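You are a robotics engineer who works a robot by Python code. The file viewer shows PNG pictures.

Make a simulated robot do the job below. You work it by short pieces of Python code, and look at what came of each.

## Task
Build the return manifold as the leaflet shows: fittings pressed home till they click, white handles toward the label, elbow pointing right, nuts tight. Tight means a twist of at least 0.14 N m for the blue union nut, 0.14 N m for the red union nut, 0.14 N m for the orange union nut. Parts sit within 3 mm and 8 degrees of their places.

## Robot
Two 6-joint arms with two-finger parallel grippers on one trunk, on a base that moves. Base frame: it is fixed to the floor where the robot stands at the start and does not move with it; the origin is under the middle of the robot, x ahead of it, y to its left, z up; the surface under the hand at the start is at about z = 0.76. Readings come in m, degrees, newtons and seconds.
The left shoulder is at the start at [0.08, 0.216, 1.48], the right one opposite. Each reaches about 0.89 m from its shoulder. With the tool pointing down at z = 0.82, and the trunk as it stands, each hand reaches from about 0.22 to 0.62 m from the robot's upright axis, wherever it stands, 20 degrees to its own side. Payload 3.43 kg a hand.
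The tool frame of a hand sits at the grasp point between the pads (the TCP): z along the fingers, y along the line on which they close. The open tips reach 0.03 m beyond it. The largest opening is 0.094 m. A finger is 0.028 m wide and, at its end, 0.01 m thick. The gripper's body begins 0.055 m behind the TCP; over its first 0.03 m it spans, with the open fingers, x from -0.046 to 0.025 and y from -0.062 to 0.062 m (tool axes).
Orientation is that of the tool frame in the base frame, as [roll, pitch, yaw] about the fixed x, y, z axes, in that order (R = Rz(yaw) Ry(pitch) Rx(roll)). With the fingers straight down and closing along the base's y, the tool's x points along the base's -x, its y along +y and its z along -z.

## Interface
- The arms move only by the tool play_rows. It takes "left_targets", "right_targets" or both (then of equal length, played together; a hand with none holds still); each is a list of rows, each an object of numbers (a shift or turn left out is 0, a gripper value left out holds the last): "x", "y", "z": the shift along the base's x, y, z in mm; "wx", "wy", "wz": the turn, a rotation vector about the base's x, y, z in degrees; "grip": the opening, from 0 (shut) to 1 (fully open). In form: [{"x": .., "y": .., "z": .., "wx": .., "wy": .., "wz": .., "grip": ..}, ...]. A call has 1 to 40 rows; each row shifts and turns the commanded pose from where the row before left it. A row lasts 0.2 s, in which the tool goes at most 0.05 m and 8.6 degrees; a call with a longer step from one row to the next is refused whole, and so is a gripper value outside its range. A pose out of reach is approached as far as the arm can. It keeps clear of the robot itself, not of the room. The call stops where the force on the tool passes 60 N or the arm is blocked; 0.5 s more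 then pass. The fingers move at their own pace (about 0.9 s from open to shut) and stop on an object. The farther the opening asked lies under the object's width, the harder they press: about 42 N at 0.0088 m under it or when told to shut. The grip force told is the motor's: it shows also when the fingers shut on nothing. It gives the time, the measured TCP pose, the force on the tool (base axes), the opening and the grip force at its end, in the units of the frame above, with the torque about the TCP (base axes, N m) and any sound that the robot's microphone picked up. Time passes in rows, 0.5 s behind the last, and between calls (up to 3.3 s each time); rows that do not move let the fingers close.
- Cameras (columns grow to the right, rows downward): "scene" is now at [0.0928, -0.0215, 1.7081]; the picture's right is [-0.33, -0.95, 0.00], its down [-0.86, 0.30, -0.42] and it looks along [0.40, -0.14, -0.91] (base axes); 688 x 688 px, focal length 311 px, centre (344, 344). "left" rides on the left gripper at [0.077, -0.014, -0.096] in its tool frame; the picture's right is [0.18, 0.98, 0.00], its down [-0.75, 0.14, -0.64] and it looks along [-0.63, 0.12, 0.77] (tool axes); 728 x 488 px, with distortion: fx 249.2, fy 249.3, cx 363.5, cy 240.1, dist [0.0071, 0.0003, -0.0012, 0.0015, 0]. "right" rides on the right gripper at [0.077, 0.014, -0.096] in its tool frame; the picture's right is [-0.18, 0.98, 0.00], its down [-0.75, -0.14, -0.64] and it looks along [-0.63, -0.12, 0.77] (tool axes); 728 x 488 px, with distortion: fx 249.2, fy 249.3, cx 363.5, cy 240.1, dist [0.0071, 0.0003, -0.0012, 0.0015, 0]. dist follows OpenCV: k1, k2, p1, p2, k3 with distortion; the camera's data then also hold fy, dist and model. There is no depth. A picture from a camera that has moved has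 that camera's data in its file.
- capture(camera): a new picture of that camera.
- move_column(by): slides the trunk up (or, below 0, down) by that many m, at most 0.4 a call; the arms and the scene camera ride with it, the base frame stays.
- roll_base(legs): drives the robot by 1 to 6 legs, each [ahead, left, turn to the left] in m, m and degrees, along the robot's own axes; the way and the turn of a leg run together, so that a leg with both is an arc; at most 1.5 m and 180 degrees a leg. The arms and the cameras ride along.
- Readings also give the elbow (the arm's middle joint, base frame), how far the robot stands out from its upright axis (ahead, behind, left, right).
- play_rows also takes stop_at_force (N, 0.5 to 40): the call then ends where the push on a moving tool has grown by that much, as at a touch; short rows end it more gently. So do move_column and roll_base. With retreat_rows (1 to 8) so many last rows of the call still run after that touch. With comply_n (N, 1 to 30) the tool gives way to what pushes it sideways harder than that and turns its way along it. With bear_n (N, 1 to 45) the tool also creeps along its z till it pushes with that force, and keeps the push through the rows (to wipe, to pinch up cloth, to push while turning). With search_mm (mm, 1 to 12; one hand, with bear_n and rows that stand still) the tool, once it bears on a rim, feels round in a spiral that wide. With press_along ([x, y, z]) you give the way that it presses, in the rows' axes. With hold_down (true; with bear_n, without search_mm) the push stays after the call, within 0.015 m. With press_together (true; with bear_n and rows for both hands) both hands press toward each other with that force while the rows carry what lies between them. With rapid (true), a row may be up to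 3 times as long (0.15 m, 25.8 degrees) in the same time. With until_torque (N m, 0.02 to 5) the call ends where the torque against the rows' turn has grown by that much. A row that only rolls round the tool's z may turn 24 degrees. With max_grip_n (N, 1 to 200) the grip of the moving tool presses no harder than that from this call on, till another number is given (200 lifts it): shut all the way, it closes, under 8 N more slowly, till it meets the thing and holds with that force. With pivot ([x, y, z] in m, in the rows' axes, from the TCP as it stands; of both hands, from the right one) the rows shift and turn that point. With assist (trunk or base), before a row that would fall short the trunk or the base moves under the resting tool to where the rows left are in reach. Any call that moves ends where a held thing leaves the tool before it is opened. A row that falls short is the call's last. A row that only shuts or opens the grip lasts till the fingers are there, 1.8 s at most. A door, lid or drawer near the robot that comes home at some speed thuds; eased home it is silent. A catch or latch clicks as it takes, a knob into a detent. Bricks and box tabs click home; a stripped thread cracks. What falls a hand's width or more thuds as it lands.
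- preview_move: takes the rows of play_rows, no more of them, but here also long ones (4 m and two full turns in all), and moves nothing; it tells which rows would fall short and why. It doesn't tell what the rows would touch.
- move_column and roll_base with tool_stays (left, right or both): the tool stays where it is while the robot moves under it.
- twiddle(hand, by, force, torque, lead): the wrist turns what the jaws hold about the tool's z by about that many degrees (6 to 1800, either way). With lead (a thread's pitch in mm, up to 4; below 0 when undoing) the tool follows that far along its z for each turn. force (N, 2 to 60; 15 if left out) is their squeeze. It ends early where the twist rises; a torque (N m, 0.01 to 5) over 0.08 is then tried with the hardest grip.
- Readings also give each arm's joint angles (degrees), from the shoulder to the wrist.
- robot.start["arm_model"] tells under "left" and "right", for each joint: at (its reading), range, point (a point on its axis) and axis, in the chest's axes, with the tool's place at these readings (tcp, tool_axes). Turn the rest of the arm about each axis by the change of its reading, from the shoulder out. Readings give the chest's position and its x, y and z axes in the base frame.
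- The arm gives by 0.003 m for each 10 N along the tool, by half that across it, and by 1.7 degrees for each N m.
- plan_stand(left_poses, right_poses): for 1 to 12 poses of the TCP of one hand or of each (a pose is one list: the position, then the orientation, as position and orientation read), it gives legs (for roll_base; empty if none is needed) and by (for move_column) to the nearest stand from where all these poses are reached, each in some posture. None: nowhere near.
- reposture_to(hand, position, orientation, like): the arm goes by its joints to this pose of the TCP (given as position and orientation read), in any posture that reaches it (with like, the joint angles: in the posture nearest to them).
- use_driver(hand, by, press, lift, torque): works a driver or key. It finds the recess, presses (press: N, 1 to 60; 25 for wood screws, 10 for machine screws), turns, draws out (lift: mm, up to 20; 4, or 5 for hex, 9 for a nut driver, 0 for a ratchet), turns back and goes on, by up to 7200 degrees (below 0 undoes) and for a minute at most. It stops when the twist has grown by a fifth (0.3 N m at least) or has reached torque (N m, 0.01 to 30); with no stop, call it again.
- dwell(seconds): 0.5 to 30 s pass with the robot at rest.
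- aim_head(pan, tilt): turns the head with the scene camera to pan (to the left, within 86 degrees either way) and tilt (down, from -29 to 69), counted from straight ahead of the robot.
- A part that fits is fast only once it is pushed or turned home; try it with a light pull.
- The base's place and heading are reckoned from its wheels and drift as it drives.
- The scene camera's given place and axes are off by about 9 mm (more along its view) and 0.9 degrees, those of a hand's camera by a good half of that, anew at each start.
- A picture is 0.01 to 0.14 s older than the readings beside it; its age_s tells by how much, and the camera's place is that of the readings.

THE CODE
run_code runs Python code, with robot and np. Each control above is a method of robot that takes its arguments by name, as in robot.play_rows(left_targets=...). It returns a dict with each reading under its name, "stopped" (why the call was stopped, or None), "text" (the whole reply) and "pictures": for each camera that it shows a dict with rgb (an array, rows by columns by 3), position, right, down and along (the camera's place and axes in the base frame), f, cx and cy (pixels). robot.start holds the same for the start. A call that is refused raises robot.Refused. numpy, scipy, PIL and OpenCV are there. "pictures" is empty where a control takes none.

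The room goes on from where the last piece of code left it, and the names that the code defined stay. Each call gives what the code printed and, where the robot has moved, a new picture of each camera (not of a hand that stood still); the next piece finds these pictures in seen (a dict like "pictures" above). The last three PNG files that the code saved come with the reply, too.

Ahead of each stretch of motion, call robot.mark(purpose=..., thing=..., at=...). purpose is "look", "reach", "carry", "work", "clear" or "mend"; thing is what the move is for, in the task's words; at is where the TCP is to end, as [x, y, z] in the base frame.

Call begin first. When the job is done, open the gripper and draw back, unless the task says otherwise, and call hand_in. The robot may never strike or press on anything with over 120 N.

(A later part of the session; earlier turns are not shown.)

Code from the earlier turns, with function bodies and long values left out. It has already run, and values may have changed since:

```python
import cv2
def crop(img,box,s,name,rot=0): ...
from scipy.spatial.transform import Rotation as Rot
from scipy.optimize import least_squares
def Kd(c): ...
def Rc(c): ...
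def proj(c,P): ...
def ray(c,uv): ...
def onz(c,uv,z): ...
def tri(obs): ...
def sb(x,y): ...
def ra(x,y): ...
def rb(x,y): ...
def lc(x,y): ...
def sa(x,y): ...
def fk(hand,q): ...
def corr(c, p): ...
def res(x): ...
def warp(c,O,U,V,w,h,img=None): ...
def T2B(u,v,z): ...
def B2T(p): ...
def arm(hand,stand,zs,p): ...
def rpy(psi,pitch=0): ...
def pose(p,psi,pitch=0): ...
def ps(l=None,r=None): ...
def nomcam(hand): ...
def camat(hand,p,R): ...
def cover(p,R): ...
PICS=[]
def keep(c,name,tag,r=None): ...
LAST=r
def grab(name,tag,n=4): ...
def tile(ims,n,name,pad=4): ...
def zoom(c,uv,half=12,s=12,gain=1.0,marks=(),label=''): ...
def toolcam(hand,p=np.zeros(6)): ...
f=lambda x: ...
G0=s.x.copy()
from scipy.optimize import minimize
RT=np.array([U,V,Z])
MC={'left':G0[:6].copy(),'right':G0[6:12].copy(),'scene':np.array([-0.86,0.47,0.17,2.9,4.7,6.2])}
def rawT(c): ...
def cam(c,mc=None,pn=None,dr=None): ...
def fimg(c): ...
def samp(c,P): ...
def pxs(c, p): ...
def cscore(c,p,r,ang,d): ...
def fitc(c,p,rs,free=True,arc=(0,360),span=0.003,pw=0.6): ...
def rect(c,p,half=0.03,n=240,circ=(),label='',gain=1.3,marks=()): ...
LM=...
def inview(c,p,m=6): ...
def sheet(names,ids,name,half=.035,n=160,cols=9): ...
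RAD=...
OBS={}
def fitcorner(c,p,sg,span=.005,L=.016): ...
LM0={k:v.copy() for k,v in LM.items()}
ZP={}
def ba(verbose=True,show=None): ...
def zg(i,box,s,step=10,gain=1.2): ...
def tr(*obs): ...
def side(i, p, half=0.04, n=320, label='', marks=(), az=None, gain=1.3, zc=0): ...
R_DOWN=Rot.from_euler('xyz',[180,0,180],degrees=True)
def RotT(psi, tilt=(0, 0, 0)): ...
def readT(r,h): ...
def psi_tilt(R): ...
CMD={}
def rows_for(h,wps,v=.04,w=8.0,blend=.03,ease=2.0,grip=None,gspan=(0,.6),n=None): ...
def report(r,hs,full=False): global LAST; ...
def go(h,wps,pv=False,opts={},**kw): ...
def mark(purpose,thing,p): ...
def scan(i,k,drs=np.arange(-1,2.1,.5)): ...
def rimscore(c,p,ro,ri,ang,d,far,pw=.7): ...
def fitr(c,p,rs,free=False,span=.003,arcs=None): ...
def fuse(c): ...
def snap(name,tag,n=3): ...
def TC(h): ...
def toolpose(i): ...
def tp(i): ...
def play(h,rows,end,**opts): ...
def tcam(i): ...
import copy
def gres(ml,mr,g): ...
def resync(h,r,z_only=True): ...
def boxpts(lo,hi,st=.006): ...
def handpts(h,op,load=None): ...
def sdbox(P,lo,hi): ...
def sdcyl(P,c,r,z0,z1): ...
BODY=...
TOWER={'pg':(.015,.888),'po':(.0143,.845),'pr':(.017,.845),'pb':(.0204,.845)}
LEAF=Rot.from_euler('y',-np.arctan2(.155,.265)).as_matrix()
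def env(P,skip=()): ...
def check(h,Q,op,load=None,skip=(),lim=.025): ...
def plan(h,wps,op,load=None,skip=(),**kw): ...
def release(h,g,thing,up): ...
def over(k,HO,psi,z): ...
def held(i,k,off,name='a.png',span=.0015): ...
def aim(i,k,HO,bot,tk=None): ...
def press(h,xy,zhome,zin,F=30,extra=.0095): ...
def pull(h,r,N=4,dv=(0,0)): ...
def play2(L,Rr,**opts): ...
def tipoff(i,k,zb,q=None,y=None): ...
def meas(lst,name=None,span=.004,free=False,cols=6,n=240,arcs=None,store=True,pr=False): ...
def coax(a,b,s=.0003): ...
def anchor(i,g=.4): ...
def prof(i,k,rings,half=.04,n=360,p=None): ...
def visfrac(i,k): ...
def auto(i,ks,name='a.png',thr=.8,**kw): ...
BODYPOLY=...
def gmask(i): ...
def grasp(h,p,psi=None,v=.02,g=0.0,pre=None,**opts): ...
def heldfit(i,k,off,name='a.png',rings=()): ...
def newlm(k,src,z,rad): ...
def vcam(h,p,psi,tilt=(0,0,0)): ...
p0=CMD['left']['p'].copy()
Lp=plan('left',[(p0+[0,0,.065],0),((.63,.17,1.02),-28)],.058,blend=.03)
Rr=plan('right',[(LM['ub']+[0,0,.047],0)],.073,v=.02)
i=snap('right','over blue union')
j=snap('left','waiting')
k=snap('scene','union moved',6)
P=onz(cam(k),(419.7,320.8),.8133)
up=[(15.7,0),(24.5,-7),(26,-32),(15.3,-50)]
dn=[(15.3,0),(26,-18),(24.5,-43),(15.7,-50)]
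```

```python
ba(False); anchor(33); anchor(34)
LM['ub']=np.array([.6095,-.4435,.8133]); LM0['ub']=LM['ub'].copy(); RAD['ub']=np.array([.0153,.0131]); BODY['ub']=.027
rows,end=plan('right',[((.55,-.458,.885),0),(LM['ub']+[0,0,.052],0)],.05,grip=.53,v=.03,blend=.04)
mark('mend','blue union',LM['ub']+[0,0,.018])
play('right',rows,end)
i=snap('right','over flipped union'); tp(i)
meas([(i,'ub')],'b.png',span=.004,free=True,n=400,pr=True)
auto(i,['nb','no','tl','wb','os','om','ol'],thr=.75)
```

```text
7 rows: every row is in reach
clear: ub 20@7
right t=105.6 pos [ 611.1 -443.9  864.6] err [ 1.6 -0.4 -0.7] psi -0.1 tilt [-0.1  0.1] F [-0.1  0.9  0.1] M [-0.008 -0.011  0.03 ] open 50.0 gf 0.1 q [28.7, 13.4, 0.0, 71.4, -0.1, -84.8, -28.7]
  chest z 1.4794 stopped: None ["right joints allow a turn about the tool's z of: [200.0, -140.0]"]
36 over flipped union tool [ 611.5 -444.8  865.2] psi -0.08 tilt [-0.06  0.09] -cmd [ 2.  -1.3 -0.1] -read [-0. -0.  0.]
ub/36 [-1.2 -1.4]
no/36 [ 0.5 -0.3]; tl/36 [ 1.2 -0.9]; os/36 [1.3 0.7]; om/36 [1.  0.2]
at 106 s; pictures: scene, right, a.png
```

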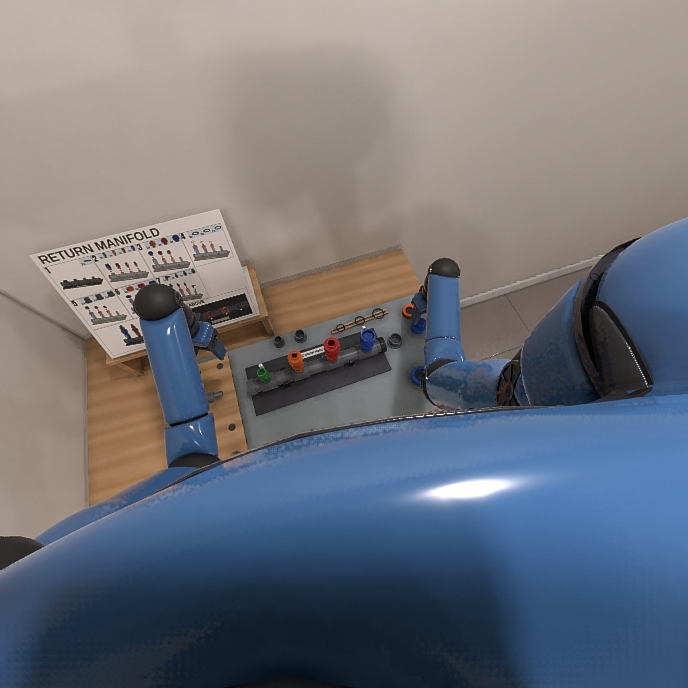

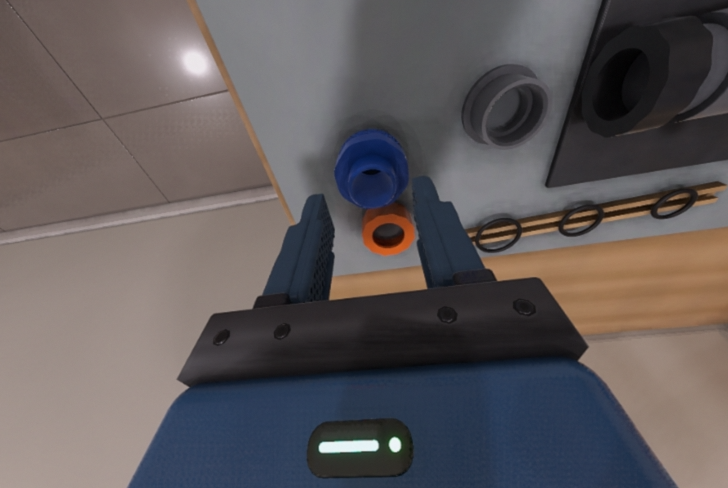

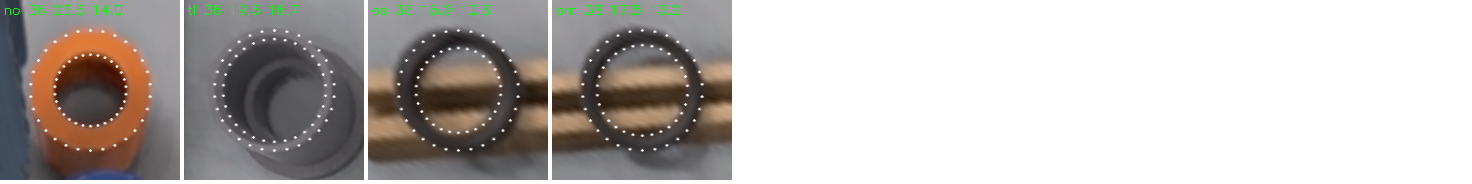

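```python
ZP['ub']=(.8133,.0005); OBS[36,'os']['sg']=.5; OBS[36,'om']['sg']=.5; OBS[36,'tl']['sg']=.5
ba(show=['ub','no','tl']); tp(36)
c=cam(36)
tile([rect(c,LM['ub'],.035,450,[(LM['ub'],r) for r in RAD['ub']],gain=1.8),prof(36,'ub',[(15.3,0),(15.3,-18),(26,-18),(24.5,-43)],.04,450),prof(36,'tl',[(19.8,0),(19.8,-23),(24,-23),(24,-27)],.04,450)],3,'a.png')
```

```text
chi2 121 / 549 drift [ 2.1   1.98 -0.21]
left [-0.44  0.11 -0.18  4.58  3.25 -4.64] [0.04 0.04 0.03 0.14 0.83 0.98]
right [-0.06 -0.18 -0.09 -3.54 -3.24 -1.29] [0.07 0.05 0.03 0.17 0.83 0.97]
scene [-0.99  0.31  0.18  6.04  2.4  -0.64] [0.19 0.16 0.08 2.69 3.2  1.54]
ub [ 607.6 -444.7  813.3] [0.8 0.5 0.5]
no [ 673.2 -438.6  784.2] [0.4 0.4 1.3]
tl [ 587.9 -349.9  789.6] [0.3 0.4 1.3] | 
bad [(2, 'cFL', [-0.9, -0.2])]
36 over flipped union tool [ 610.9 -444.6  865.1] psi -0.07 tilt [-0.08  0.11] -cmd [ 1.4 -1.1 -0.2] -read [-0.6  0.2 -0.1]
at 106 s; pictures: a.png
```

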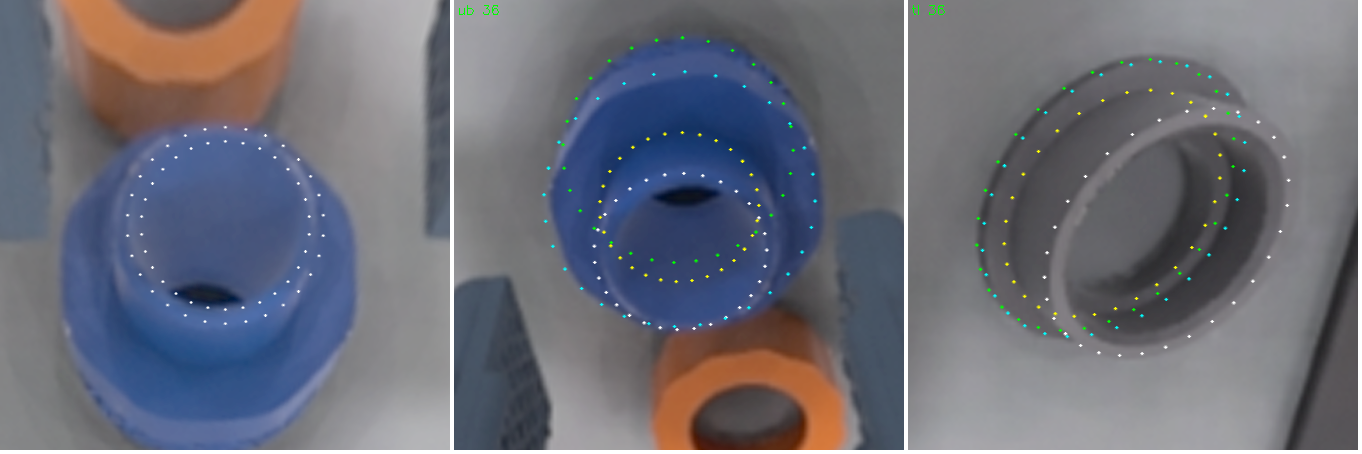

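```python
LM['ub']=np.array([.6083,-.4439,.8133]); OBS[36,'ub']['uv']=proj(cam(36),LM['ub'])[0]; anchor(36)
rows,end=plan('right',[(LM['ub']+[0,0,.0185],0)],.05,v=.02,ease=1.5,skip=('ub',))
grasp('right',LM['ub']+[0,0,.0185],psi=0)
i=snap('right','flipped union gripped')
auto(i,['tl','os','om','ol'],'b.png',thr=.75)
for k in('tl','os','om','ol'):
    if (i,k) in OBS: OBS[i,k]['sg']=.5
ba(False); p=tp(i); offR=LM['ub']-p; print(offR*1000); anchor(i); ig=i
c=tcam(i); tile([rect(c,offR,.035,450,[(offR,r) for r in RAD['ub']],gain=1.8),prof(c,'ub',[(15,0),(16,-18),(26,-18),(24.5,-43)],.04,450,offR)],2,'a.png')
del BODY['ub']
p0=CMD['right']['p'].copy(); HR=np.array([.52,-.17,1.09]); HL=HR+[0,.0728,0]
Rr=plan('right',[(p0+[0,0,.05],0,(0,0)),((.57,-.39,1.01),0,(35,0)),(HR,0,(90,0))],.032,load=(.028,-.036,-.069),blend=[.025,.08])
Lp=plan('left',[((.57,.08,1.08),-8,(-55,0)),(HL+[0,.047,0],0,(-90,0))],.07,grip=.75,blend=.08,n=len(Rr[0]))
```

```text
4 rows: every row is in reach
clear: 
right t=107.5 pos [ 607.9 -443.3  831.9] err [-0.4  0.6  0.1] psi -0.1 tilt [-0.1  0. ] F [-0.   0.3  0. ] M [-0.021  0.007 -0.02 ] open 30.3 gf 42.1 q [28.7, 14.5, 0.0, 63.6, 0.0, -78.1, -28.8]
  chest z 1.4794 stopped: None ["right joints allow a turn about the tool's z of: [200.0, -140.0]"]
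tl/37 [1.5 0.8]; om/37 [2.6 1.1]; ol/37 [1.9 0.3]
37 flipped union gripped tool [ 608.2 -443.3  831.9] psi -0.04 tilt [-0.06 -0.04] -cmd [-0.1  0.6  0.1] -read [-0.8 -0.  -0.7]
[  0.1792  -0.5458 -18.5708]
15 rows: right hand would fall short: row 6, 7, 8, 9, 10, 11, 12, 13, 14, 15 (row 6: joint 5 at its end (1 is at the shoulder); short by 0.012 m and 3.0 degrees; the last pose is in reach with the trunk moved by -0.05 m; with assist the robot looks for a place from which the rows are in reach)
clear: table -0@0, no 14@0
15 rows: every row is in reach
clear:
at 108 s; pictures: scene, right, b.png, a.png
```

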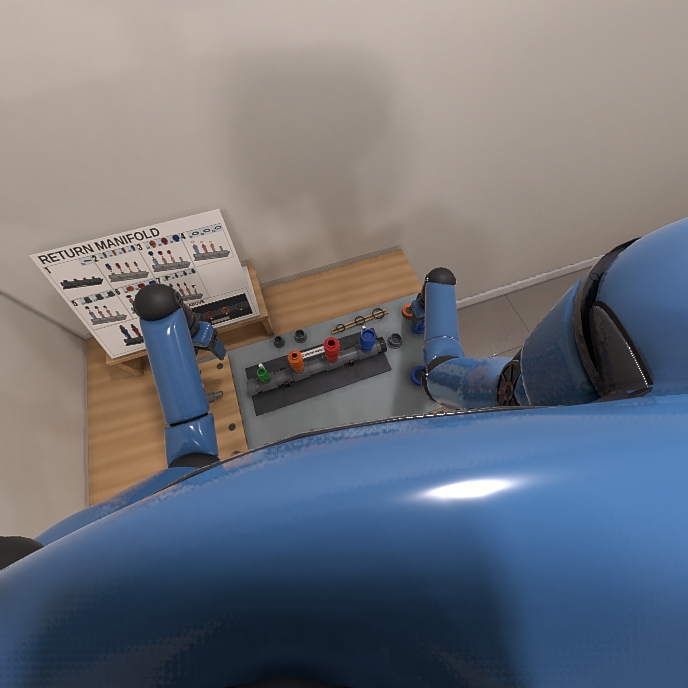

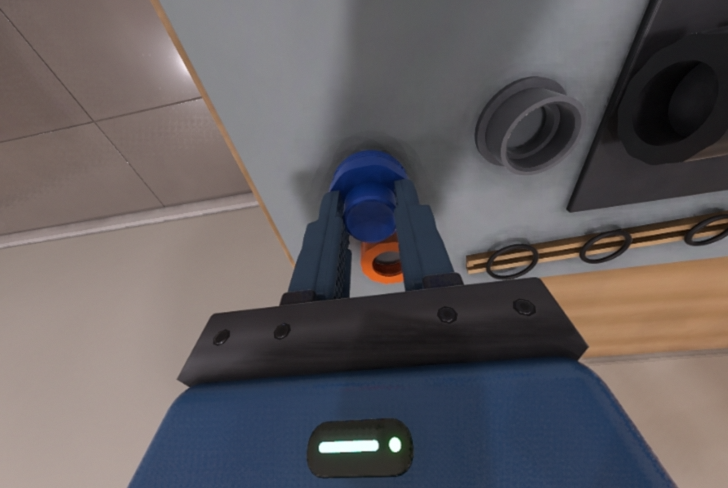

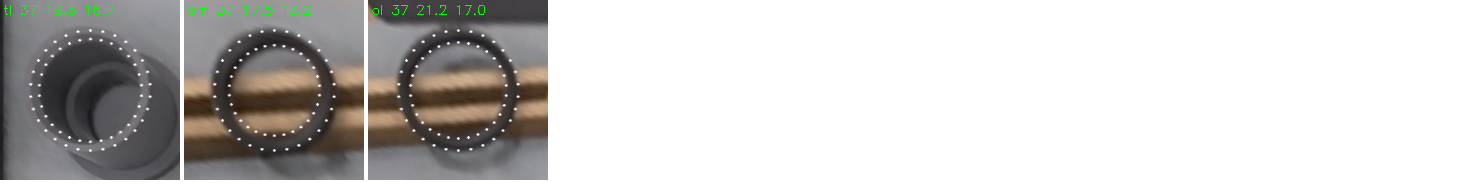

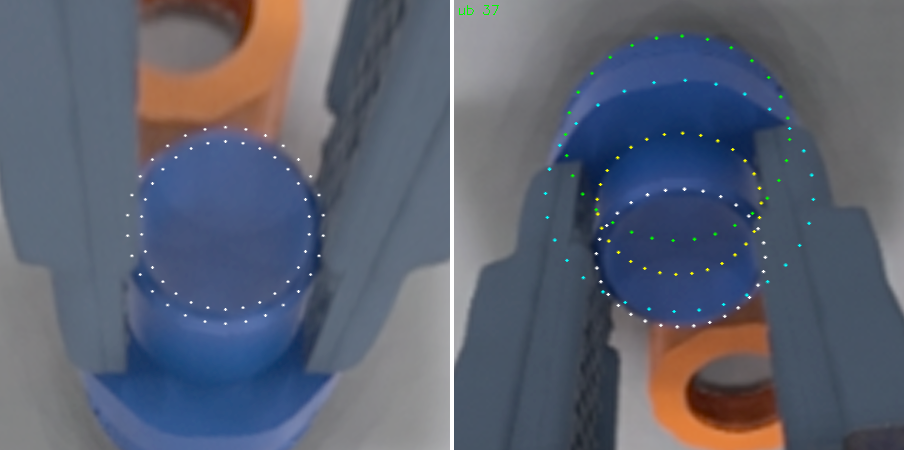

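```python
def chestT(r): 
    A=np.array(r['chest axes']).T; return RT@np.array(r['chest position']),RT@A
def ik(h,p,R,q0):
    cp,cR=np.array([.1541,-.0207,1.4795]),Rot.from_euler('z',-.1,degrees=True).as_matrix()
    pt=cR.T@(np.array(p)-cp); Rt=cR.T@R; ix=[0,1,3,4,5,6]
    def f(x):
        q=np.zeros(7); q[ix]=x; a,b,_=fk(h,q); return np.r_[(a-pt)*100,Rot.from_matrix(b@Rt.T).as_rotvec()*20]
    s=least_squares(f,np.array(q0)[ix]); q=np.zeros(7); q[ix]=s.x; return q,np.abs(s.fun).max()
def joints(h,wps,step=2,**kw):
    rows,end,Q=rows_for(h,wps,**kw); q=np.array(LAST[h+'_joint angles'])
    for n,x in enumerate(Q):
        q,e=ik(h,x[:3],RotT(x[3],[x[4],x[5],0]).as_matrix(),q)
        if n%step==0 or n==len(Q)-1: print(n,q[[0,1,3,4,5,6]].round(0),'!!' if e>.01 else '',end='; ')
    print()
HR=np.array([.50,-.057,1.08]); HL=HR+[0,.0728,0]
wR=[(p0+[0,0,.05],0,(0,0)),((.51,-.33,.98),0,(12,0)),((.49,-.17,1.04),0,(50,0)),(HR,0,(90,0))]
wL=[((.56,.11,1.06),-8,(-55,0)),(HL+[0,.047,0],0,(-90,0))]
joints('right',wR,blend=[.025,.08,.08]); Rr=plan('right',wR,.032,load=(.028,-.036,-.069),blend=[.025,.08,.08])
joints('left',wL,blend=.08); Lp=plan('left',wL,.07,grip=.75,blend=.08,n=len(Rr[0]))
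```

```text
0 [ 29.  14.  64.  -0. -78. -29.] ; 2 [ 29.  12.  74.   0. -86. -29.] ; 4 [ 28.   4.  93.   4. -99. -28.] ; 6 [  27.   -3.  108.   10. -109.  -24.] ; 8 [  25.   -7.  116.   22. -117.  -16.] ; 10 [  23.  -10.  119.   39. -119.   -7.] ; 12 [  20.  -12.  117.   55. -115.    0.] ; 14 [  16.  -13.  113.   69. -108.    3.] ; 16 [  10.  -14.  107.   83. -100.    2.] ; 18 [  5. -14. 103.  90. -95.  -0.] ; 
18 rows: right hand would fall short: row 8, 9, 10, 11, 12 (row 8: joint 5 at its end (1 is at the shoulder); short by 0.015 m and 3.0 degrees; another posture of the arm reaches the last pose; with assist the robot looks for a place from which the rows are in reach)
clear: table -0@0, no 14@0
0 [  -3.    9.  105.    0. -114.  -24.] ; 2 [  -1.    8.  108.    8. -115.  -21.] ; 4 [   4.    5.  111.   25. -115.  -14.] ; 6 [   9.    1.  112.   41. -114.   -7.] ; 8 [  14.   -2.  111.   56. -112.   -3.] ; 10 [  16.   -6.  108.   70. -109.   -0.] ; 12 [  16.  -10.  105.   83. -107.    0.] ; 14 [  15.  -12.  102.   90. -105.   -0.] ; 
18 rows: every row is in reach
clear:
at 108 s; pictures: scene
```

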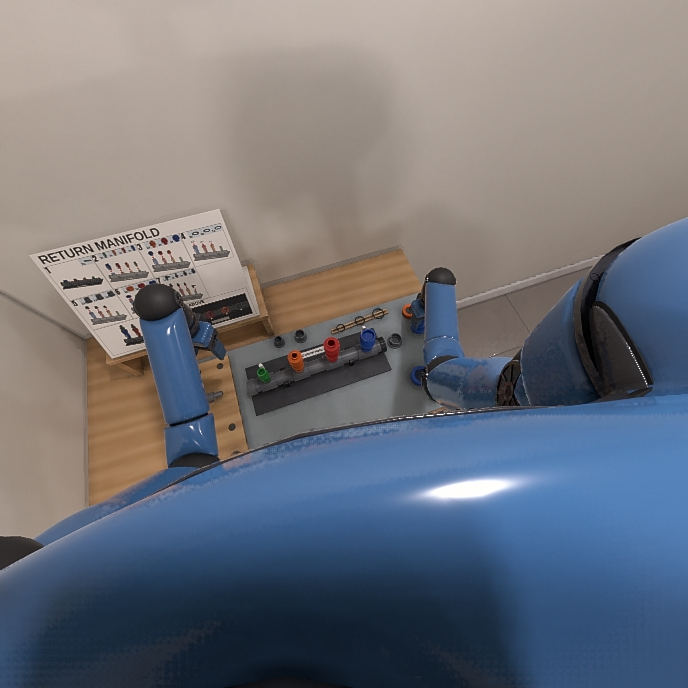

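```python
HR=np.array([.475,-.057,1.03]); HL=HR+[0,.0728,0]
wR=[(p0+[0,0,.05],0,(0,0)),((.49,-.33,.935),0,(5,0)),((.475,-.14,.985),0,(45,0)),(HR,0,(90,0))]
wL=[((.53,.11,1.01),-8,(-45,0)),(HL+[0,.047,0],0,(-90,0))]
joints('right',wR,blend=[.025,.08,.08]); Rr=plan('right',wR,.032,load=(.028,-.036,-.069),blend=[.025,.08,.08])
joints('left',wL,blend=.08); Lp=plan('left',wL,.07,grip=.75,blend=.08,n=len(Rr[0]))
QR=rows_for('right',wR,blend=[.025,.08,.08])[2]; QL=rows_for('left',wL,blend=.08,n=len(Rr[0]))[2]
from scipy.spatial import cKDTree
def world(H,q): return (RotT(q[3],[q[4],q[5],0])*R_DOWN.inv()).apply(H)+q[:3]
def mutual(QL,QR,HLp,HRp):
    n=max(len(QL),len(QR)); return [round(cKDTree(world(HLp,QL[min(k,len(QL)-1)])).query(world(HRp,QR[min(k,len(QR)-1)]))[0].min()*1000) for k in range(n)]
print(mutual(QL,QR,handpts('left',.07),handpts('right',.032,(.028,-.036,-.069))))
```

```text
0 [ 29.  14.  64.  -0. -78. -29.] ; 2 [ 29.  12.  74.   0. -86. -29.] ; 4 [ 27.   1.  94.   2. -96. -27.] ; 6 [  24.   -9.  108.    6. -102.  -23.] ; 8 [  20.  -14.  115.   18. -107.  -16.] ; 10 [  16.  -16.  116.   35. -108.   -8.] ; 12 [  15.  -17.  113.   51. -105.   -4.] ; 14 [  13.  -17.  107.   66. -102.   -5.] ; 16 [  9. -16. 100.  81. -98.  -7.] ; 18 [  6. -16.  96.  89. -96. -10.] ; 
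18 rows: every row is in reach
clear: table -0@0, no 14@0
0 [  -3.    9.  105.    0. -114.  -24.] ; 2 [  -1.    6.  108.    8. -114.  -20.] ; 4 [   4.    1.  112.   23. -112.  -13.] ; 6 [   9.   -4.  112.   39. -110.   -9.] ; 8 [  14.   -8.  110.   53. -108.   -7.] ; 10 [  17.  -12.  105.   67. -107.   -8.] ; 12 [  18.  -14.   99.   80. -107.   -9.] ; 14 [  17.  -15.   95.   87. -107.  -10.] ; 
18 rows: every row is in reach
clear: 
[488, 486, 478, 456, 426, 395, 359, 323, 287, 253, 211, 172, 138, 108, 81, 58, 38, 24, 20]
at 108 s; pictures: scene
```

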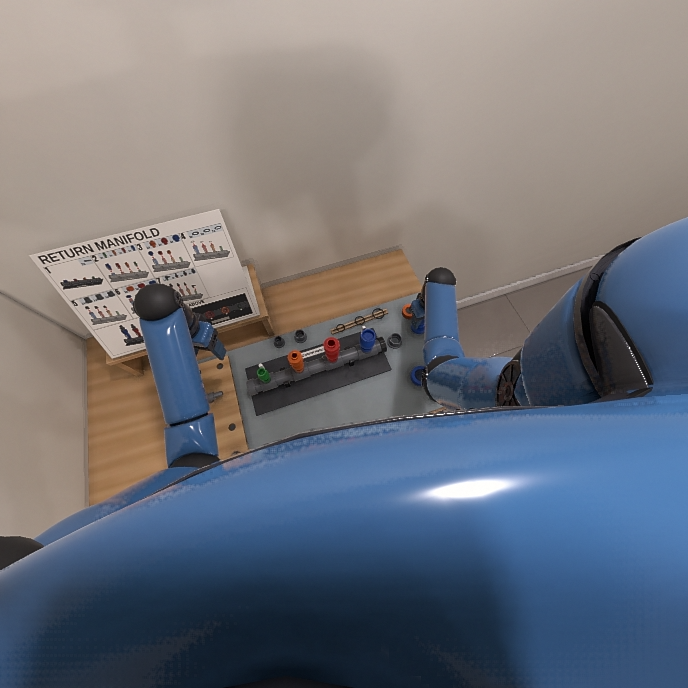

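```python
mark('mend','blue union',HR)
r=play2(Lp,Rr)
i=snap('left','facing union'); j=snap('right','offering union'); tp(i); tp(j)
c=tcam(i); e=np.array([0,0,-.051])
q,rs,s_=fitr(c,e,np.array([.0157,.0131]),False,.005); print(q*1000,s_)
tile([rect(c,q,.035,450,[(q,r) for r in rs],gain=1.6),prof(c,'ub',[(15.7,0),(24.5,-7),(26,-32)],.045,450,q),prof(tcam(j),'ub',[(15,0),(16,-18),(26,-18),(24.5,-43)],.04,450,offR)],3,'a.png')
```

```text
left t=111.6 pos [ 474.5   63.4 1029.5] err [-0.5  0.6 -0.5] psi 0.1 tilt [-90.1   -0.16] F [-0.8  0.4 -0.3] M [-0.018 -0.013  0.02 ] open 70.8 gf 0.1 q [17.0, -14.3, 0.0, 94.5, 87.2, -106.5, -10.2]
right t=111.6 pos [ 475.5  -56.8 1030.3] err [0.5 0.2 0.3] psi 0.1 tilt [89.9 -0. ] F [-0.4 -0.3 -0.9] M [-0.056  0.032  0.01 ] open 30.3 gf 42.3 q [6.0, -15.7, 0.0, 95.9, 88.8, -96.0, -10.1]
  chest z 1.4794 stopped: None ["left joints allow a turn about the tool's z of: [160.0, -180.0]", "right joints allow a turn about the tool's z of: [180.0, -160.0]"]
38 facing union tool [ 474.9   64.1 1029.4] psi 0.07 tilt [-90.09  -0.14] -cmd [-0.1  1.3 -0.6] -read [0. 0. 0.]
39 offering union tool [ 475.6  -57.8 1030.1] psi 0.09 tilt [89.85 -0.09] -cmd [ 0.6 -0.8  0.1] -read [ 0.  0. -0.]
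[ -7.45   -1.086 -51.   ] 0.29116979241371155
at 112 s; pictures: scene, right, left, a.png
```

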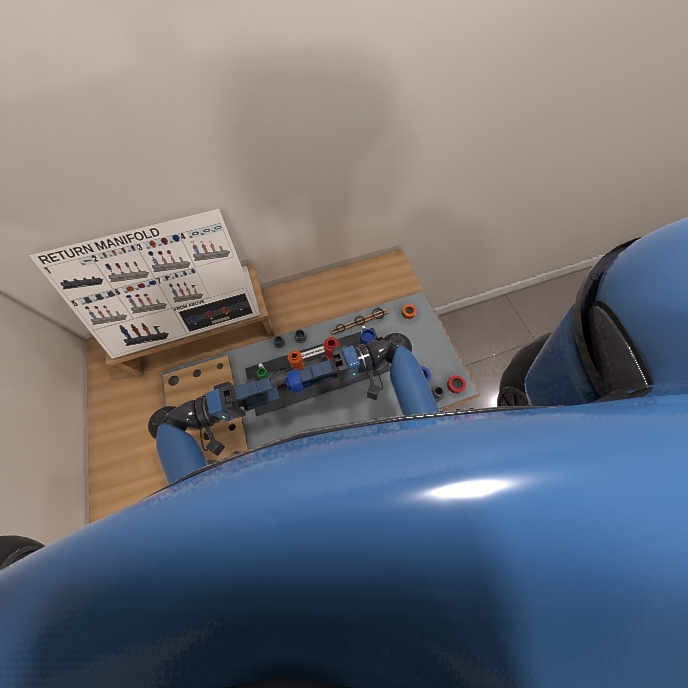

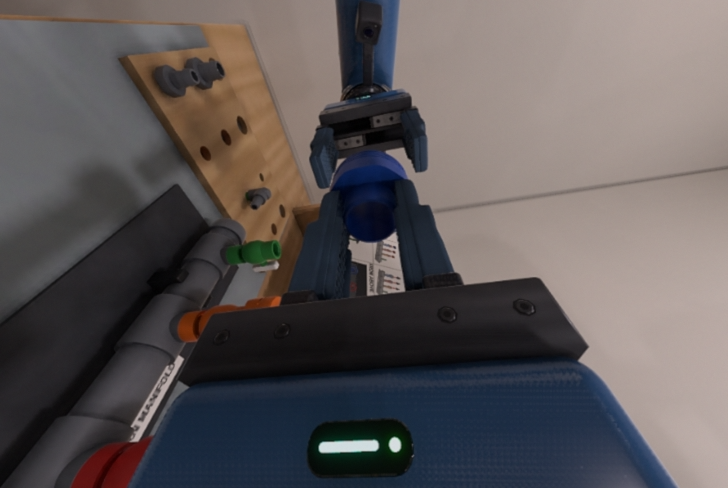

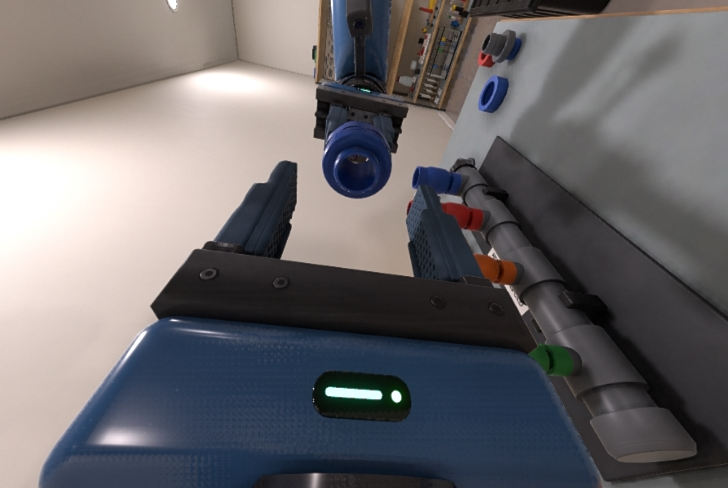

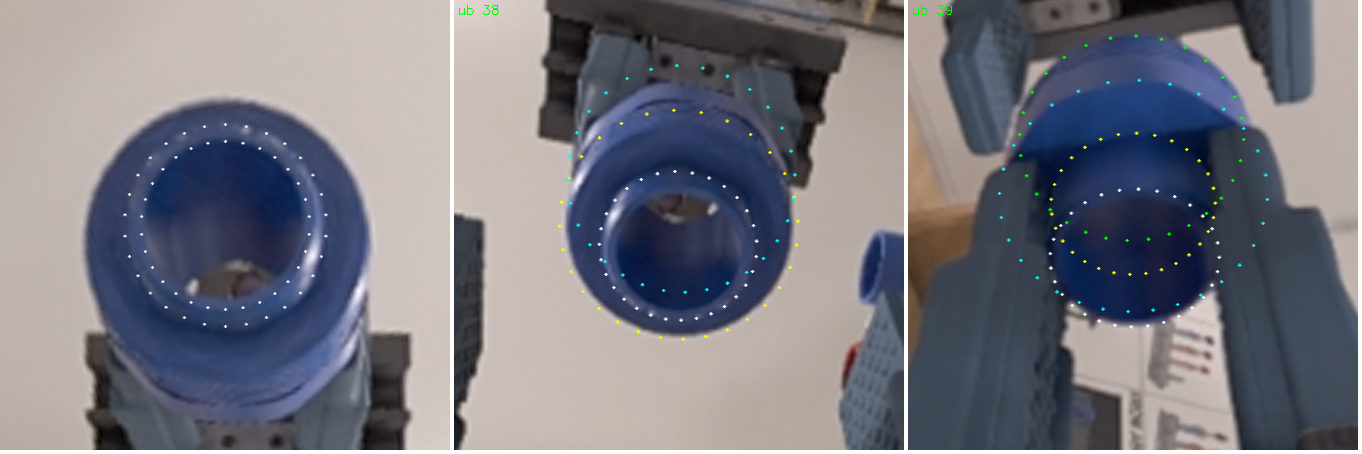

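```python
def fitsil(c,p,r,a0,a1,free_r=True,fixxy=False):
    p=np.array(p,float); k=pxs(c,p); ang=np.radians(np.arange(a0,a1,2.))
    def sc(x): return -np.mean(cscore(c,p+([0,0,0] if fixxy else [x[0]/k,x[1]/k,0]),r+(x[2]/k if free_r else 0),ang,.6/k)**.7)
    best=None
    for d in(-1.5,0,1.5):
        x0=np.array([0,0,d]); o=minimize(sc,x0,method='Nelder-Mead',options=dict(initial_simplex=np.vstack([x0,x0+.7*np.eye(3)]),xatol=.01,fatol=1e-6))
        if best is None or o.fun<best.fun: best=o
    x=best.x; return p+([0,0,0] if fixxy else [x[0]/k,x[1]/k,0]),r+(x[2]/k if free_r else 0)
print('pic21',fitsil(cam(21),LM['ub_old']+[0,0,-.007],.0245,-95,95))
for n_,a in((1,-104),(4,-70)): print(n_,fitsil(cam(n_),LM['ub_old']+[0,0,-.007],.0245,a-85,a+85))
c=tcam(i); pc=c['position']; print('cam',pc)
q,r_=fitsil(c,[-.0045,-.001,-.058],.0232,-95,95); print(q,r_)
for R0_ in(.0243,.0245,.0248): print(R0_,(pc+(q-pc)*R0_/r_)*1000)
# world landmarks in both views
for n_ in(i,j):
    cc=cam(n_); print(n_,{k:proj(cc,LM[k])[0].round(0).tolist() for k in('wg','wb','nb','nr','bb','h1','h2','h5','h3','h4','br','bo','lFL') if visfrac(n_,k)>.9})
auto(i,['wb','nb','wg'],'a.png',span=.006,store=False); auto(j,['wg','h1','h2','h5','h3','h4'],'b.png',span=.006,store=False)
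```

```text
pic21 (array([ 0.4696, -0.4792,  0.8063]), np.float64(0.02498008996661616))
1 (array([ 0.4667, -0.4796,  0.8063]), np.float64(0.021980978794512947))
4 (array([ 0.4709, -0.4777,  0.8063]), np.float64(0.02565271491789156))
cam [-0.0783 -0.0096  0.1016]
[-0.007  -0.0009 -0.058 ] 0.023077555899211392
0.0243 [ -3.2288  -0.4834 -66.4556]
0.0245 [ -2.6105  -0.4083 -67.839 ]
0.0248 [ -1.6831  -0.2956 -69.9141]
38 {'nb': [491.0, 95.0], 'nr': [489.0, 51.0], 'bb': [490.0, 44.0]}
39 {'wg': [272.0, 251.0], 'h1': [239.0, 126.0], 'h2': [212.0, 70.0], 'h5': [201.0, 154.0], 'h3': [261.0, 252.0], 'h4': [271.0, 230.0], 'br': [216.0, 69.0], 'bo': [189.0, 77.0]}
nb/38 [  0.3 -17. ]
wg/39 [4.2 3.7]; h1/39 [ 2.3 13.1]; h2/39 [ 0.1 14.3]; h5/39 [ 2.6 11.3]; h3/39 [-16.9   4.4]; h4/39 [ 5.6 12.2]
at 112 s; pictures: a.png, b.png
```

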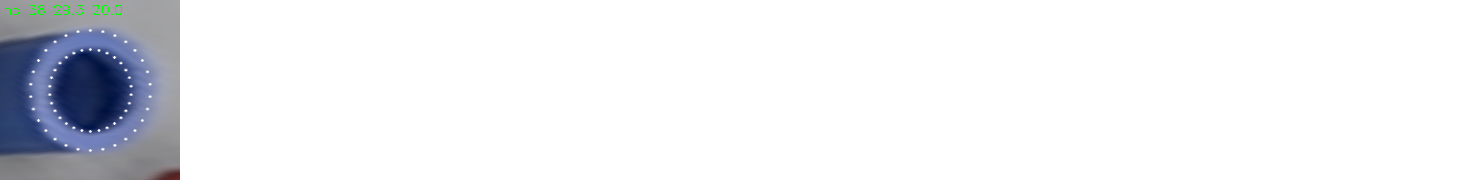

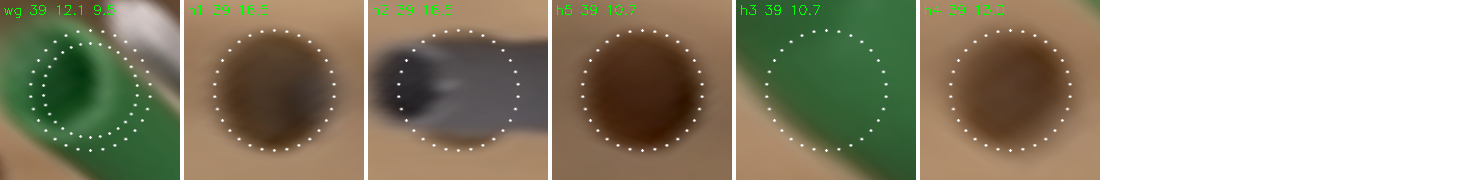

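```python
old=dict(MC=copy.deepcopy(MC),LM=copy.deepcopy(LM),G0=G0.copy())
meas([(38,'nb'),(39,'h1'),(39,'h5'),(39,'h4')],None,span=.006,pr=True)
del ZP['ub']; del OBS[36,'ub']
ba(show=['pg','pb','wb','h1','nb','os']); print(G0[12:].reshape(-1,3).round(1)); tp(38); tp(39)
auto(39,['wg','h1','h5','h4','br','bo'],'b.png',span=.003,store=False); auto(38,['wb','nb','bb'],'a.png',span=.003,store=False,thr=.3)
```

```text
nb/38 [  0.3 -17. ]; h1/39 [ 2.3 13.1]; h5/39 [ 2.6 11.3]; h4/39 [ 5.6 12.2]
chi2 140 / 560 drift [ 2.15  1.97 -0.21]
left [-0.45  0.12 -0.18  4.55  5.8  -7.79] [0.04 0.03 0.03 0.14 0.39 0.42]
right [-0.05 -0.19 -0.1  -3.5  -0.68 -4.44] [0.06 0.05 0.03 0.16 0.4  0.43]
scene [-0.97  0.31  0.18  5.91  0.99 -4.34] [0.19 0.16 0.08 2.69 3.18 1.13]
pg [579.1  74.  848.8] [0.2 0.3 0.7]
pb [ 579.5 -241.6  849.1] [0.2 0.3 0.6] | wb [ 579.5 -241.5  910.1] [0.3 0.4 0.8]
h1 [488.8 354.5 780.7] [0.3 0.3 0.6]
nb [ 449.1 -376.9  788.7] [0.3 0.3 0.6] | os [ 692.1 -196.2  777.3] [0.4 0.3 0.6]

bad [(2, 'cFL', [-0.9, -0.2])]
[[ 25.7  38.6 -64.2]
 [ 25.7  21.2 -64.2]
 [ 15.1  47.1  28.8]
 [-11.4  47.1  28.9]
 [ 25.5  45.9 -55.9]
 [ 25.5  45.9 -74.2]]
38 facing union tool [ 475.1   64.3 1028.9] psi 0.09 tilt [-90.03  -0.18] -cmd [ 0.1  1.5 -1.1] -read [ 0.3  0.3 -0.5]
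39 offering union tool [ 475.3  -58.  1029.8] psi 0.08 tilt [89.83 -0.07] -cmd [ 0.3 -1.  -0.2] -read [-0.3 -0.2 -0.3]
wg/39 [0.5 0.1]; h1/39 [-0.  -0.3]; h5/39 [0.2 0.3]; h4/39 [-0.3 -0. ]; br/39 [-0.2 -1.1]; bo/39 [ 0.1 -0.7]
wb/38 [ 0.6 -1.1]; nb/38 [-0.1 -1.6]; bb/38 [ 0.3 -0.7]
at 112 s; pictures: b.png, a.png
```

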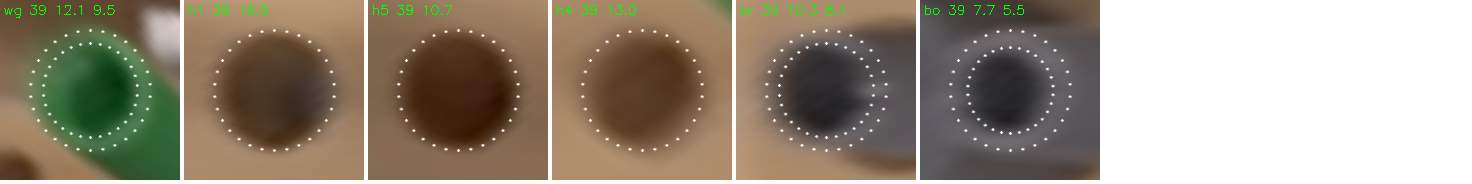

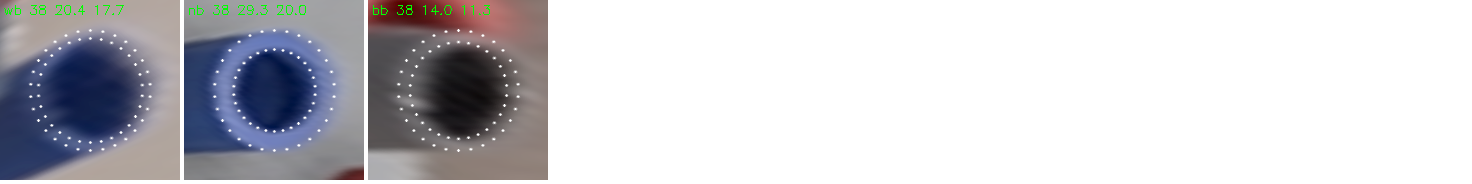

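```python
auto(39,['wg','h1','h5','h4','br','bo'],None,span=.002); auto(38,['wb','nb','bb'],None,span=.002,thr=.3)
for (a,b),o in OBS.items():
    if a in(38,39): o['sg']=.45
for k in LM0: LM0[k]=LM[k].copy()
ba(False); DZ=np.mean([LM[k][2]-old['LM'][k][2] for k in('pg','pb','h1','nb','os')]); print(DZ)
inba={b for a,b in OBS}
for k in LM:
    if k not in inba: LM[k][2]+=DZ; LM0[k]=LM[k].copy() ; print(k,end=' ')
TOWER={k:(r,z+DZ) for k,(r,z) in TOWER.items()}; MAT=.763+DZ; TIP=-G0[12:].reshape(-1,3)[2,2]/1000; print('MAT',MAT,'TIP',TIP)
def env(P,skip=()):
    P0=P-[0,0,DZ]
    D={'table':P[:,2]-MAT,'tray':sdbox(P0,(.37,.18,.7),(.72,.385,.7766)),'ledge':sdbox(P,(.745,.014,.874),(.92,.49,.896)),'legs':sdbox(P,(.748,.02,.7),(.92,.47,.88)),
       'leaflet':sdbox((P-[.749,0,.899])@LEAF.T,(0,.033,-.005),(.01,.447,.30)),'pipe':sdbox(P0,(.552,-.312,.7),(.607,.142,.826))}
    for k,r in BODY.items(): D[k]=sdcyl(P,LM[k],r,.7,LM[k][2])
    if 'el' in BODY: D['el']=np.minimum(D['el'],sdbox(P0,(.578,.213,.79),(.6,.255,.814)))
    for k,(r,z) in TOWER.items(): D[k]=sdcyl(P,LM[k],r,.7,z)
    for k,z in(('po',.88),('pr',.886),('pb',.894),('pg',.876)): D[k]=min(D[k].min(),sdcyl(P,LM[k]+[.028,0,0],.012,.84,z).min())
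    return {k:np.min(v) for k,v in D.items() if k not in skip}
def handpts(h,op,load=None):
    P=[]
    for s in(1,-1):
        P+=[boxpts((-.0152,op/2,TIP),(.0115,op/2+.011,-.008),.004)*[1,s,1],boxpts((-.019,op/2,-.008),(.016,op/2+.018,.058))*[1,s,1]]
    w=max(.054,op/2+.022)
    P+=[boxpts((-.026,-w,.055),(.046,w,.135),.01),boxpts((-.105,-.04,.078),(-.03,.04,.14),.01),boxpts((-.045,-.045,.135),(.045,.045,.25),.02)]
    if load:
        a=np.radians(np.arange(0,360,20)); P+=[np.c_[load[0]*np.cos(a),load[0]*np.sin(a),0*a+z] for z in np.linspace(load[1],load[2],8)]
    return np.vstack(P)
def gmask(i):
    c=PICS[i]
    if c['name']=='scene': return np.zeros((688,688),np.uint8)
    t=tcam(i); m=np.zeros((488,728),np.uint8); op=c['open']; B=[]; cv2.fillPoly(m,[np.array(BODYPOLY[c['name']])],1)
    for s in(1,-1): B+=[((-.0155,s*op/2,TIP-.0005),(.0115,s*(op/2+.0105),.059)),((-.018,s*(op/2),-.008),(.016,s*(op/2+.017),.059))]
    for lo,hi in B:
        P=np.array([[x,y,z] for x in(lo[0],hi[0]) for y in(lo[1],hi[1]) for z in(lo[2],hi[2])]); cv2.fillConvexPoly(m,cv2.convexHull(proj(t,P).astype(np.int32)),1)
    return m
offR[2]+=DZ
pl,Rl=toolpose(38); pr_,Rr_=toolpose(39); Hm=R_DOWN.as_matrix().T
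boss=pr_+Rr_@Hm@np.array([offR[0],0,offR[2]-.0503]); e=(Rl@Hm).T@(boss-pl); print('expected',e*1000)
c=tcam(38)
for dz in(0,-.002,-.004):
    q,rs,s_=fitr(c,e+[-.002,0,dz],np.array([.0157,.0131]),False,.003); q2,r2_=fitsil(c,e+[-.002,0,dz-.007],.0245,-95,95); print(q*1000,q2*1000,r2_)
q,rs,s_=fitr(c,e+[-.002,0,0],np.array([.0157,.0131]),False,.003)
tile([prof(c,'ub',[(15.7,0),(13.1,0),(24.5,-7),(26,-32)],.04,600,q),prof(c,'ub',[(15.7,0),(13.1,0),(24.5,-7),(26,-32)],.04,600,e)],2,'a.png')
```

```text
wg/39 [0.5 0.1]; h1/39 [-0.  -0.3]; h5/39 [0.2 0.3]; h4/39 [-0.3 -0. ]; br/39 [-0.2 -1.1]; bo/39 [ 0.1 -0.7]
wb/38 [ 0.6 -1.1]; nb/38 [-0.1 -1.6]; bb/38 [ 0.3 -0.7]
0.004415176729474157
ub yFL el ur2 ub2 MAT 0.7674151767294741 TIP -0.028717698141065204
expected [  0.2864  -0.7581 -57.4949]
[ -0.9877  -0.7229 -57.4949] [ -2.1284  -0.3825 -64.4949] 0.024652613240120358
[ -0.7992  -2.1713 -59.4949] [ -1.236   -0.273  -66.4949] 0.024945548400974984
[ -0.8139  -1.7549 -61.4949] [ -0.3452  -0.1657 -68.4949] 0.025235900484988274
at 112 s; pictures: a.png
```

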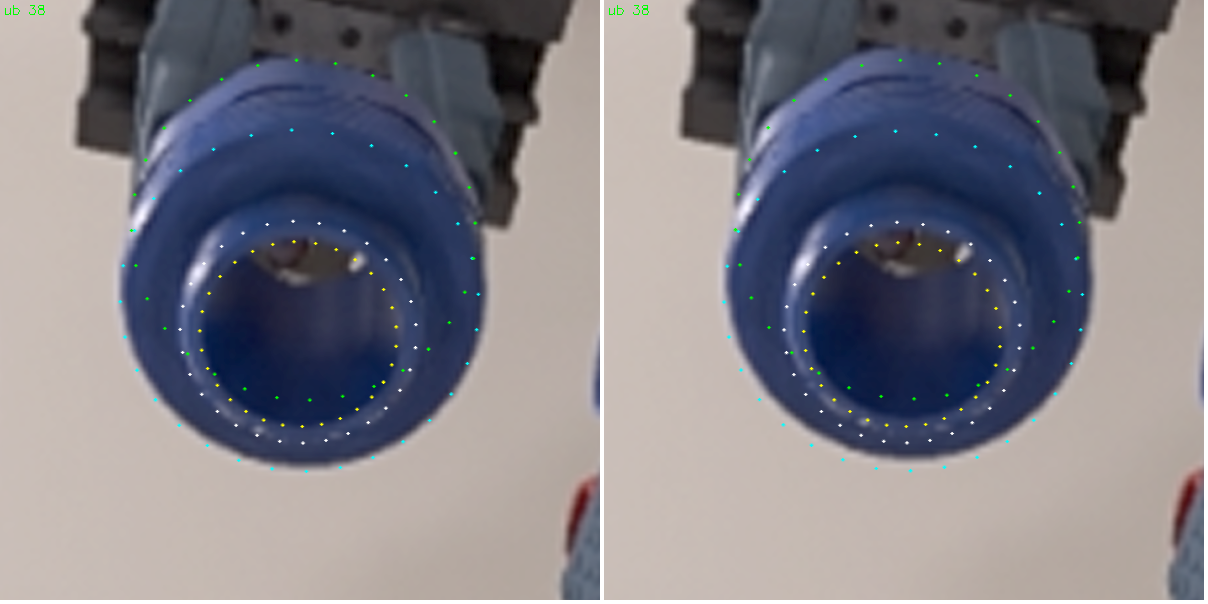

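```python
d=Rl@Hm@np.array([-.0015,-.0004,-.0575]); print(d*1000)
tgt=CMD['left']['p']+d+.5*(pl-CMD['left']['p'])
rows,end,Q=rows_for('left',[(tgt,0,(-90,0))],v=.018,ease=1.5); end['g']=0
mark('mend','blue union',tgt)
r=robot.play_rows(left_targets=rows+[{}]); CMD['left']=end; report(r,['left','right'])
i=snap('left','around union'); j=snap('right','around union')
c=tcam(i); q,rs,s_=fitr(c,[0,0,-.001],np.array([.0157,.0131]),False,.003); q2,r2_=fitsil(c,[0,0,-.008],.0247,-60,60); print(q*1000,q2*1000,r2_)
tile([prof(c,'ub',[(15.7,0),(13.1,0),(24.7,-7),(26,-32)],.05,600,q),prof(tcam(j),'ub',[(15,0),(16,-18),(26,-18)],.05,600,offR)],2,'a.png')
```

```text
[ -1.3899 -57.5025   0.4426]
left t=113.1 pos [ 473.9    7.3 1030. ] err [0.2 1.3 0. ] psi -0.0 tilt [-90.1   -0.16] F [-0.3 -0.   0.1] M [-0.004 -0.041 -0.04 ] open 70.8 gf 0.0 q [4.0, -16.1, 0.0, 96.0, 89.4, -93.8, -10.1]
right t=113.1 pos [ 475.4  -56.8 1030.3] err [0.4 0.2 0.3] psi 0.1 tilt [89.7  -0.16] F [ 0.2 -0.1 -1.4] M [-0.02  -0.003  0.03 ] open 30.3 gf 42.1 q [6.1, -15.7, 0.0, 95.9, 88.8, -96.0, -10.0]
  chest z 1.4794 stopped: None ["left joints allow a turn about the tool's z of: [160.0, -180.0]"]
[ 0.0184  0.0371 -1.    ] [-0.5209 -0.0768 -8.    ] 0.024027456552563047
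at 113 s; pictures: scene, left, a.png
```

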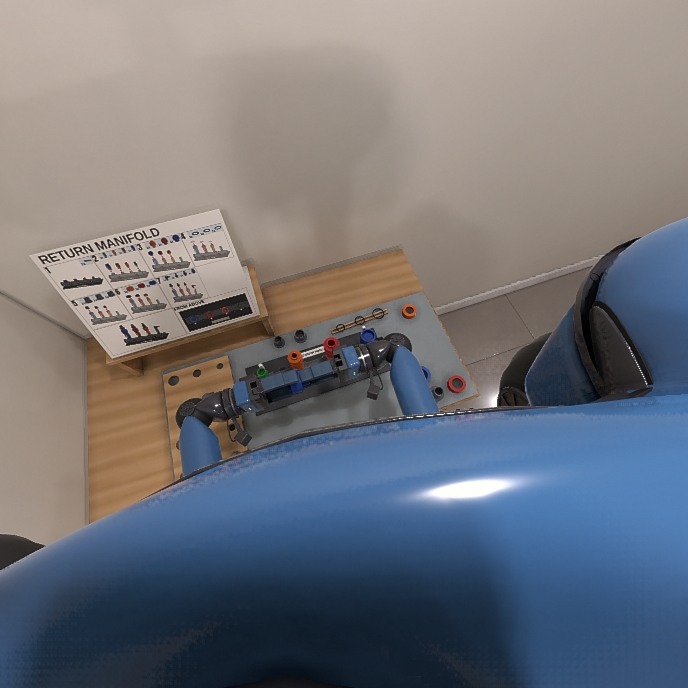

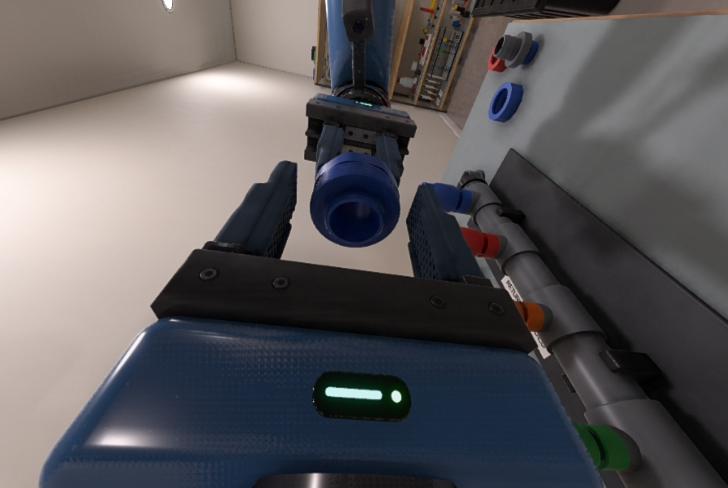

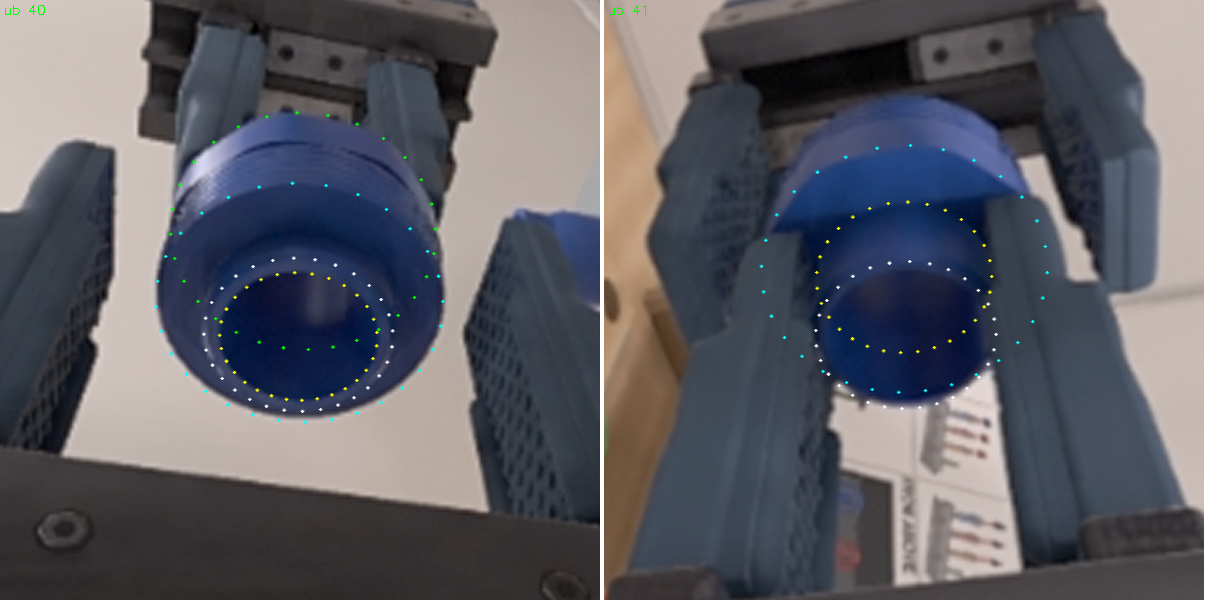

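```python
r=robot.play_rows(left_targets=[{'grip':0.0}]); report(r,['left','right'])
if 0.047<r['left_opening']<0.056 and r['left_grip_force']>30:
    mark('clear','blue union',(.60,-.43,.93))
    r=robot.play_rows(right_targets=[{'grip':0.48}]); CMD['right']['g']=.48; report(r,['left','right'])
i=snap('left','union taken'); j=snap('right','union given')
c=tcam(i); q,rs,s_=fitr(c,[0,0,-.002],np.array([.0157,.0131]),False,.003); q2,r2_=fitsil(c,[0,0,-.009],.0247,-50,50); print(q*1000,q2*1000,r2_)
tile([prof(c,'ub',[(15.7,0),(13.1,0),(24.7,-7),(26,-32)],.05,600,q),prof(tcam(j),'ub',[(15,0),(16,-18),(26,-18)],.05,600,offR)],2,'a.png')
```

```text
left t=114.2 pos [ 474.3    7.3 1029.6] err [ 0.7  1.3 -0.4] psi 0.1 tilt [-90.3   -0.16] F [-0.7 -0.   0.6] M [-0.025 -0.034 -0.03 ] open 50.6 gf 42.0 q [4.0, -16.0, 0.0, 95.8, 89.5, -93.9, -10.2]
right t=114.2 pos [ 475.7  -56.9 1030.1] err [0.7 0.1 0.1] psi 0.1 tilt [89.6  -0.16] F [ 0.5 -0.7 -0.8] M [-0.069  0.05  -0.02 ] open 30.3 gf 41.5 q [6.1, -15.7, 0.0, 95.9, 88.7, -96.0, -10.0]
  chest z 1.4794 stopped: None ["left joints allow a turn about the tool's z of: [160.0, -180.0]"]
left t=115.2 pos [ 473.6    7.7 1029.9] err [-0.   1.7 -0.1] psi 0.1 tilt [-90.1   -0.16] F [-0.6 -0.1  0.8] M [ 0.015 -0.028 -0.02 ] open 50.6 gf 41.6 q [4.1, -16.1, 0.0, 96.1, 89.4, -93.9, -10.1]
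right t=115.2 pos [ 475.8  -56.9 1030.8] err [0.8 0.1 0.8] psi -0.1 tilt [89.9   0.16] F [ 0.1 -0.1 -1.3] M [0.022 0.054 0.01 ] open 45.4 gf 0.0 q [6.1, -15.7, 0.0, 96.0, 88.9, -96.0, -9.5]
  chest z 1.4794 stopped: None ["right joints allow a turn about the tool's z of: [180.0, -160.0]"]
[ 0.7494 -0.0261 -2.    ] [-0.2009  0.008  -9.    ] 0.024477800076229312
at 115 s; pictures: scene, right, left, a.png
```

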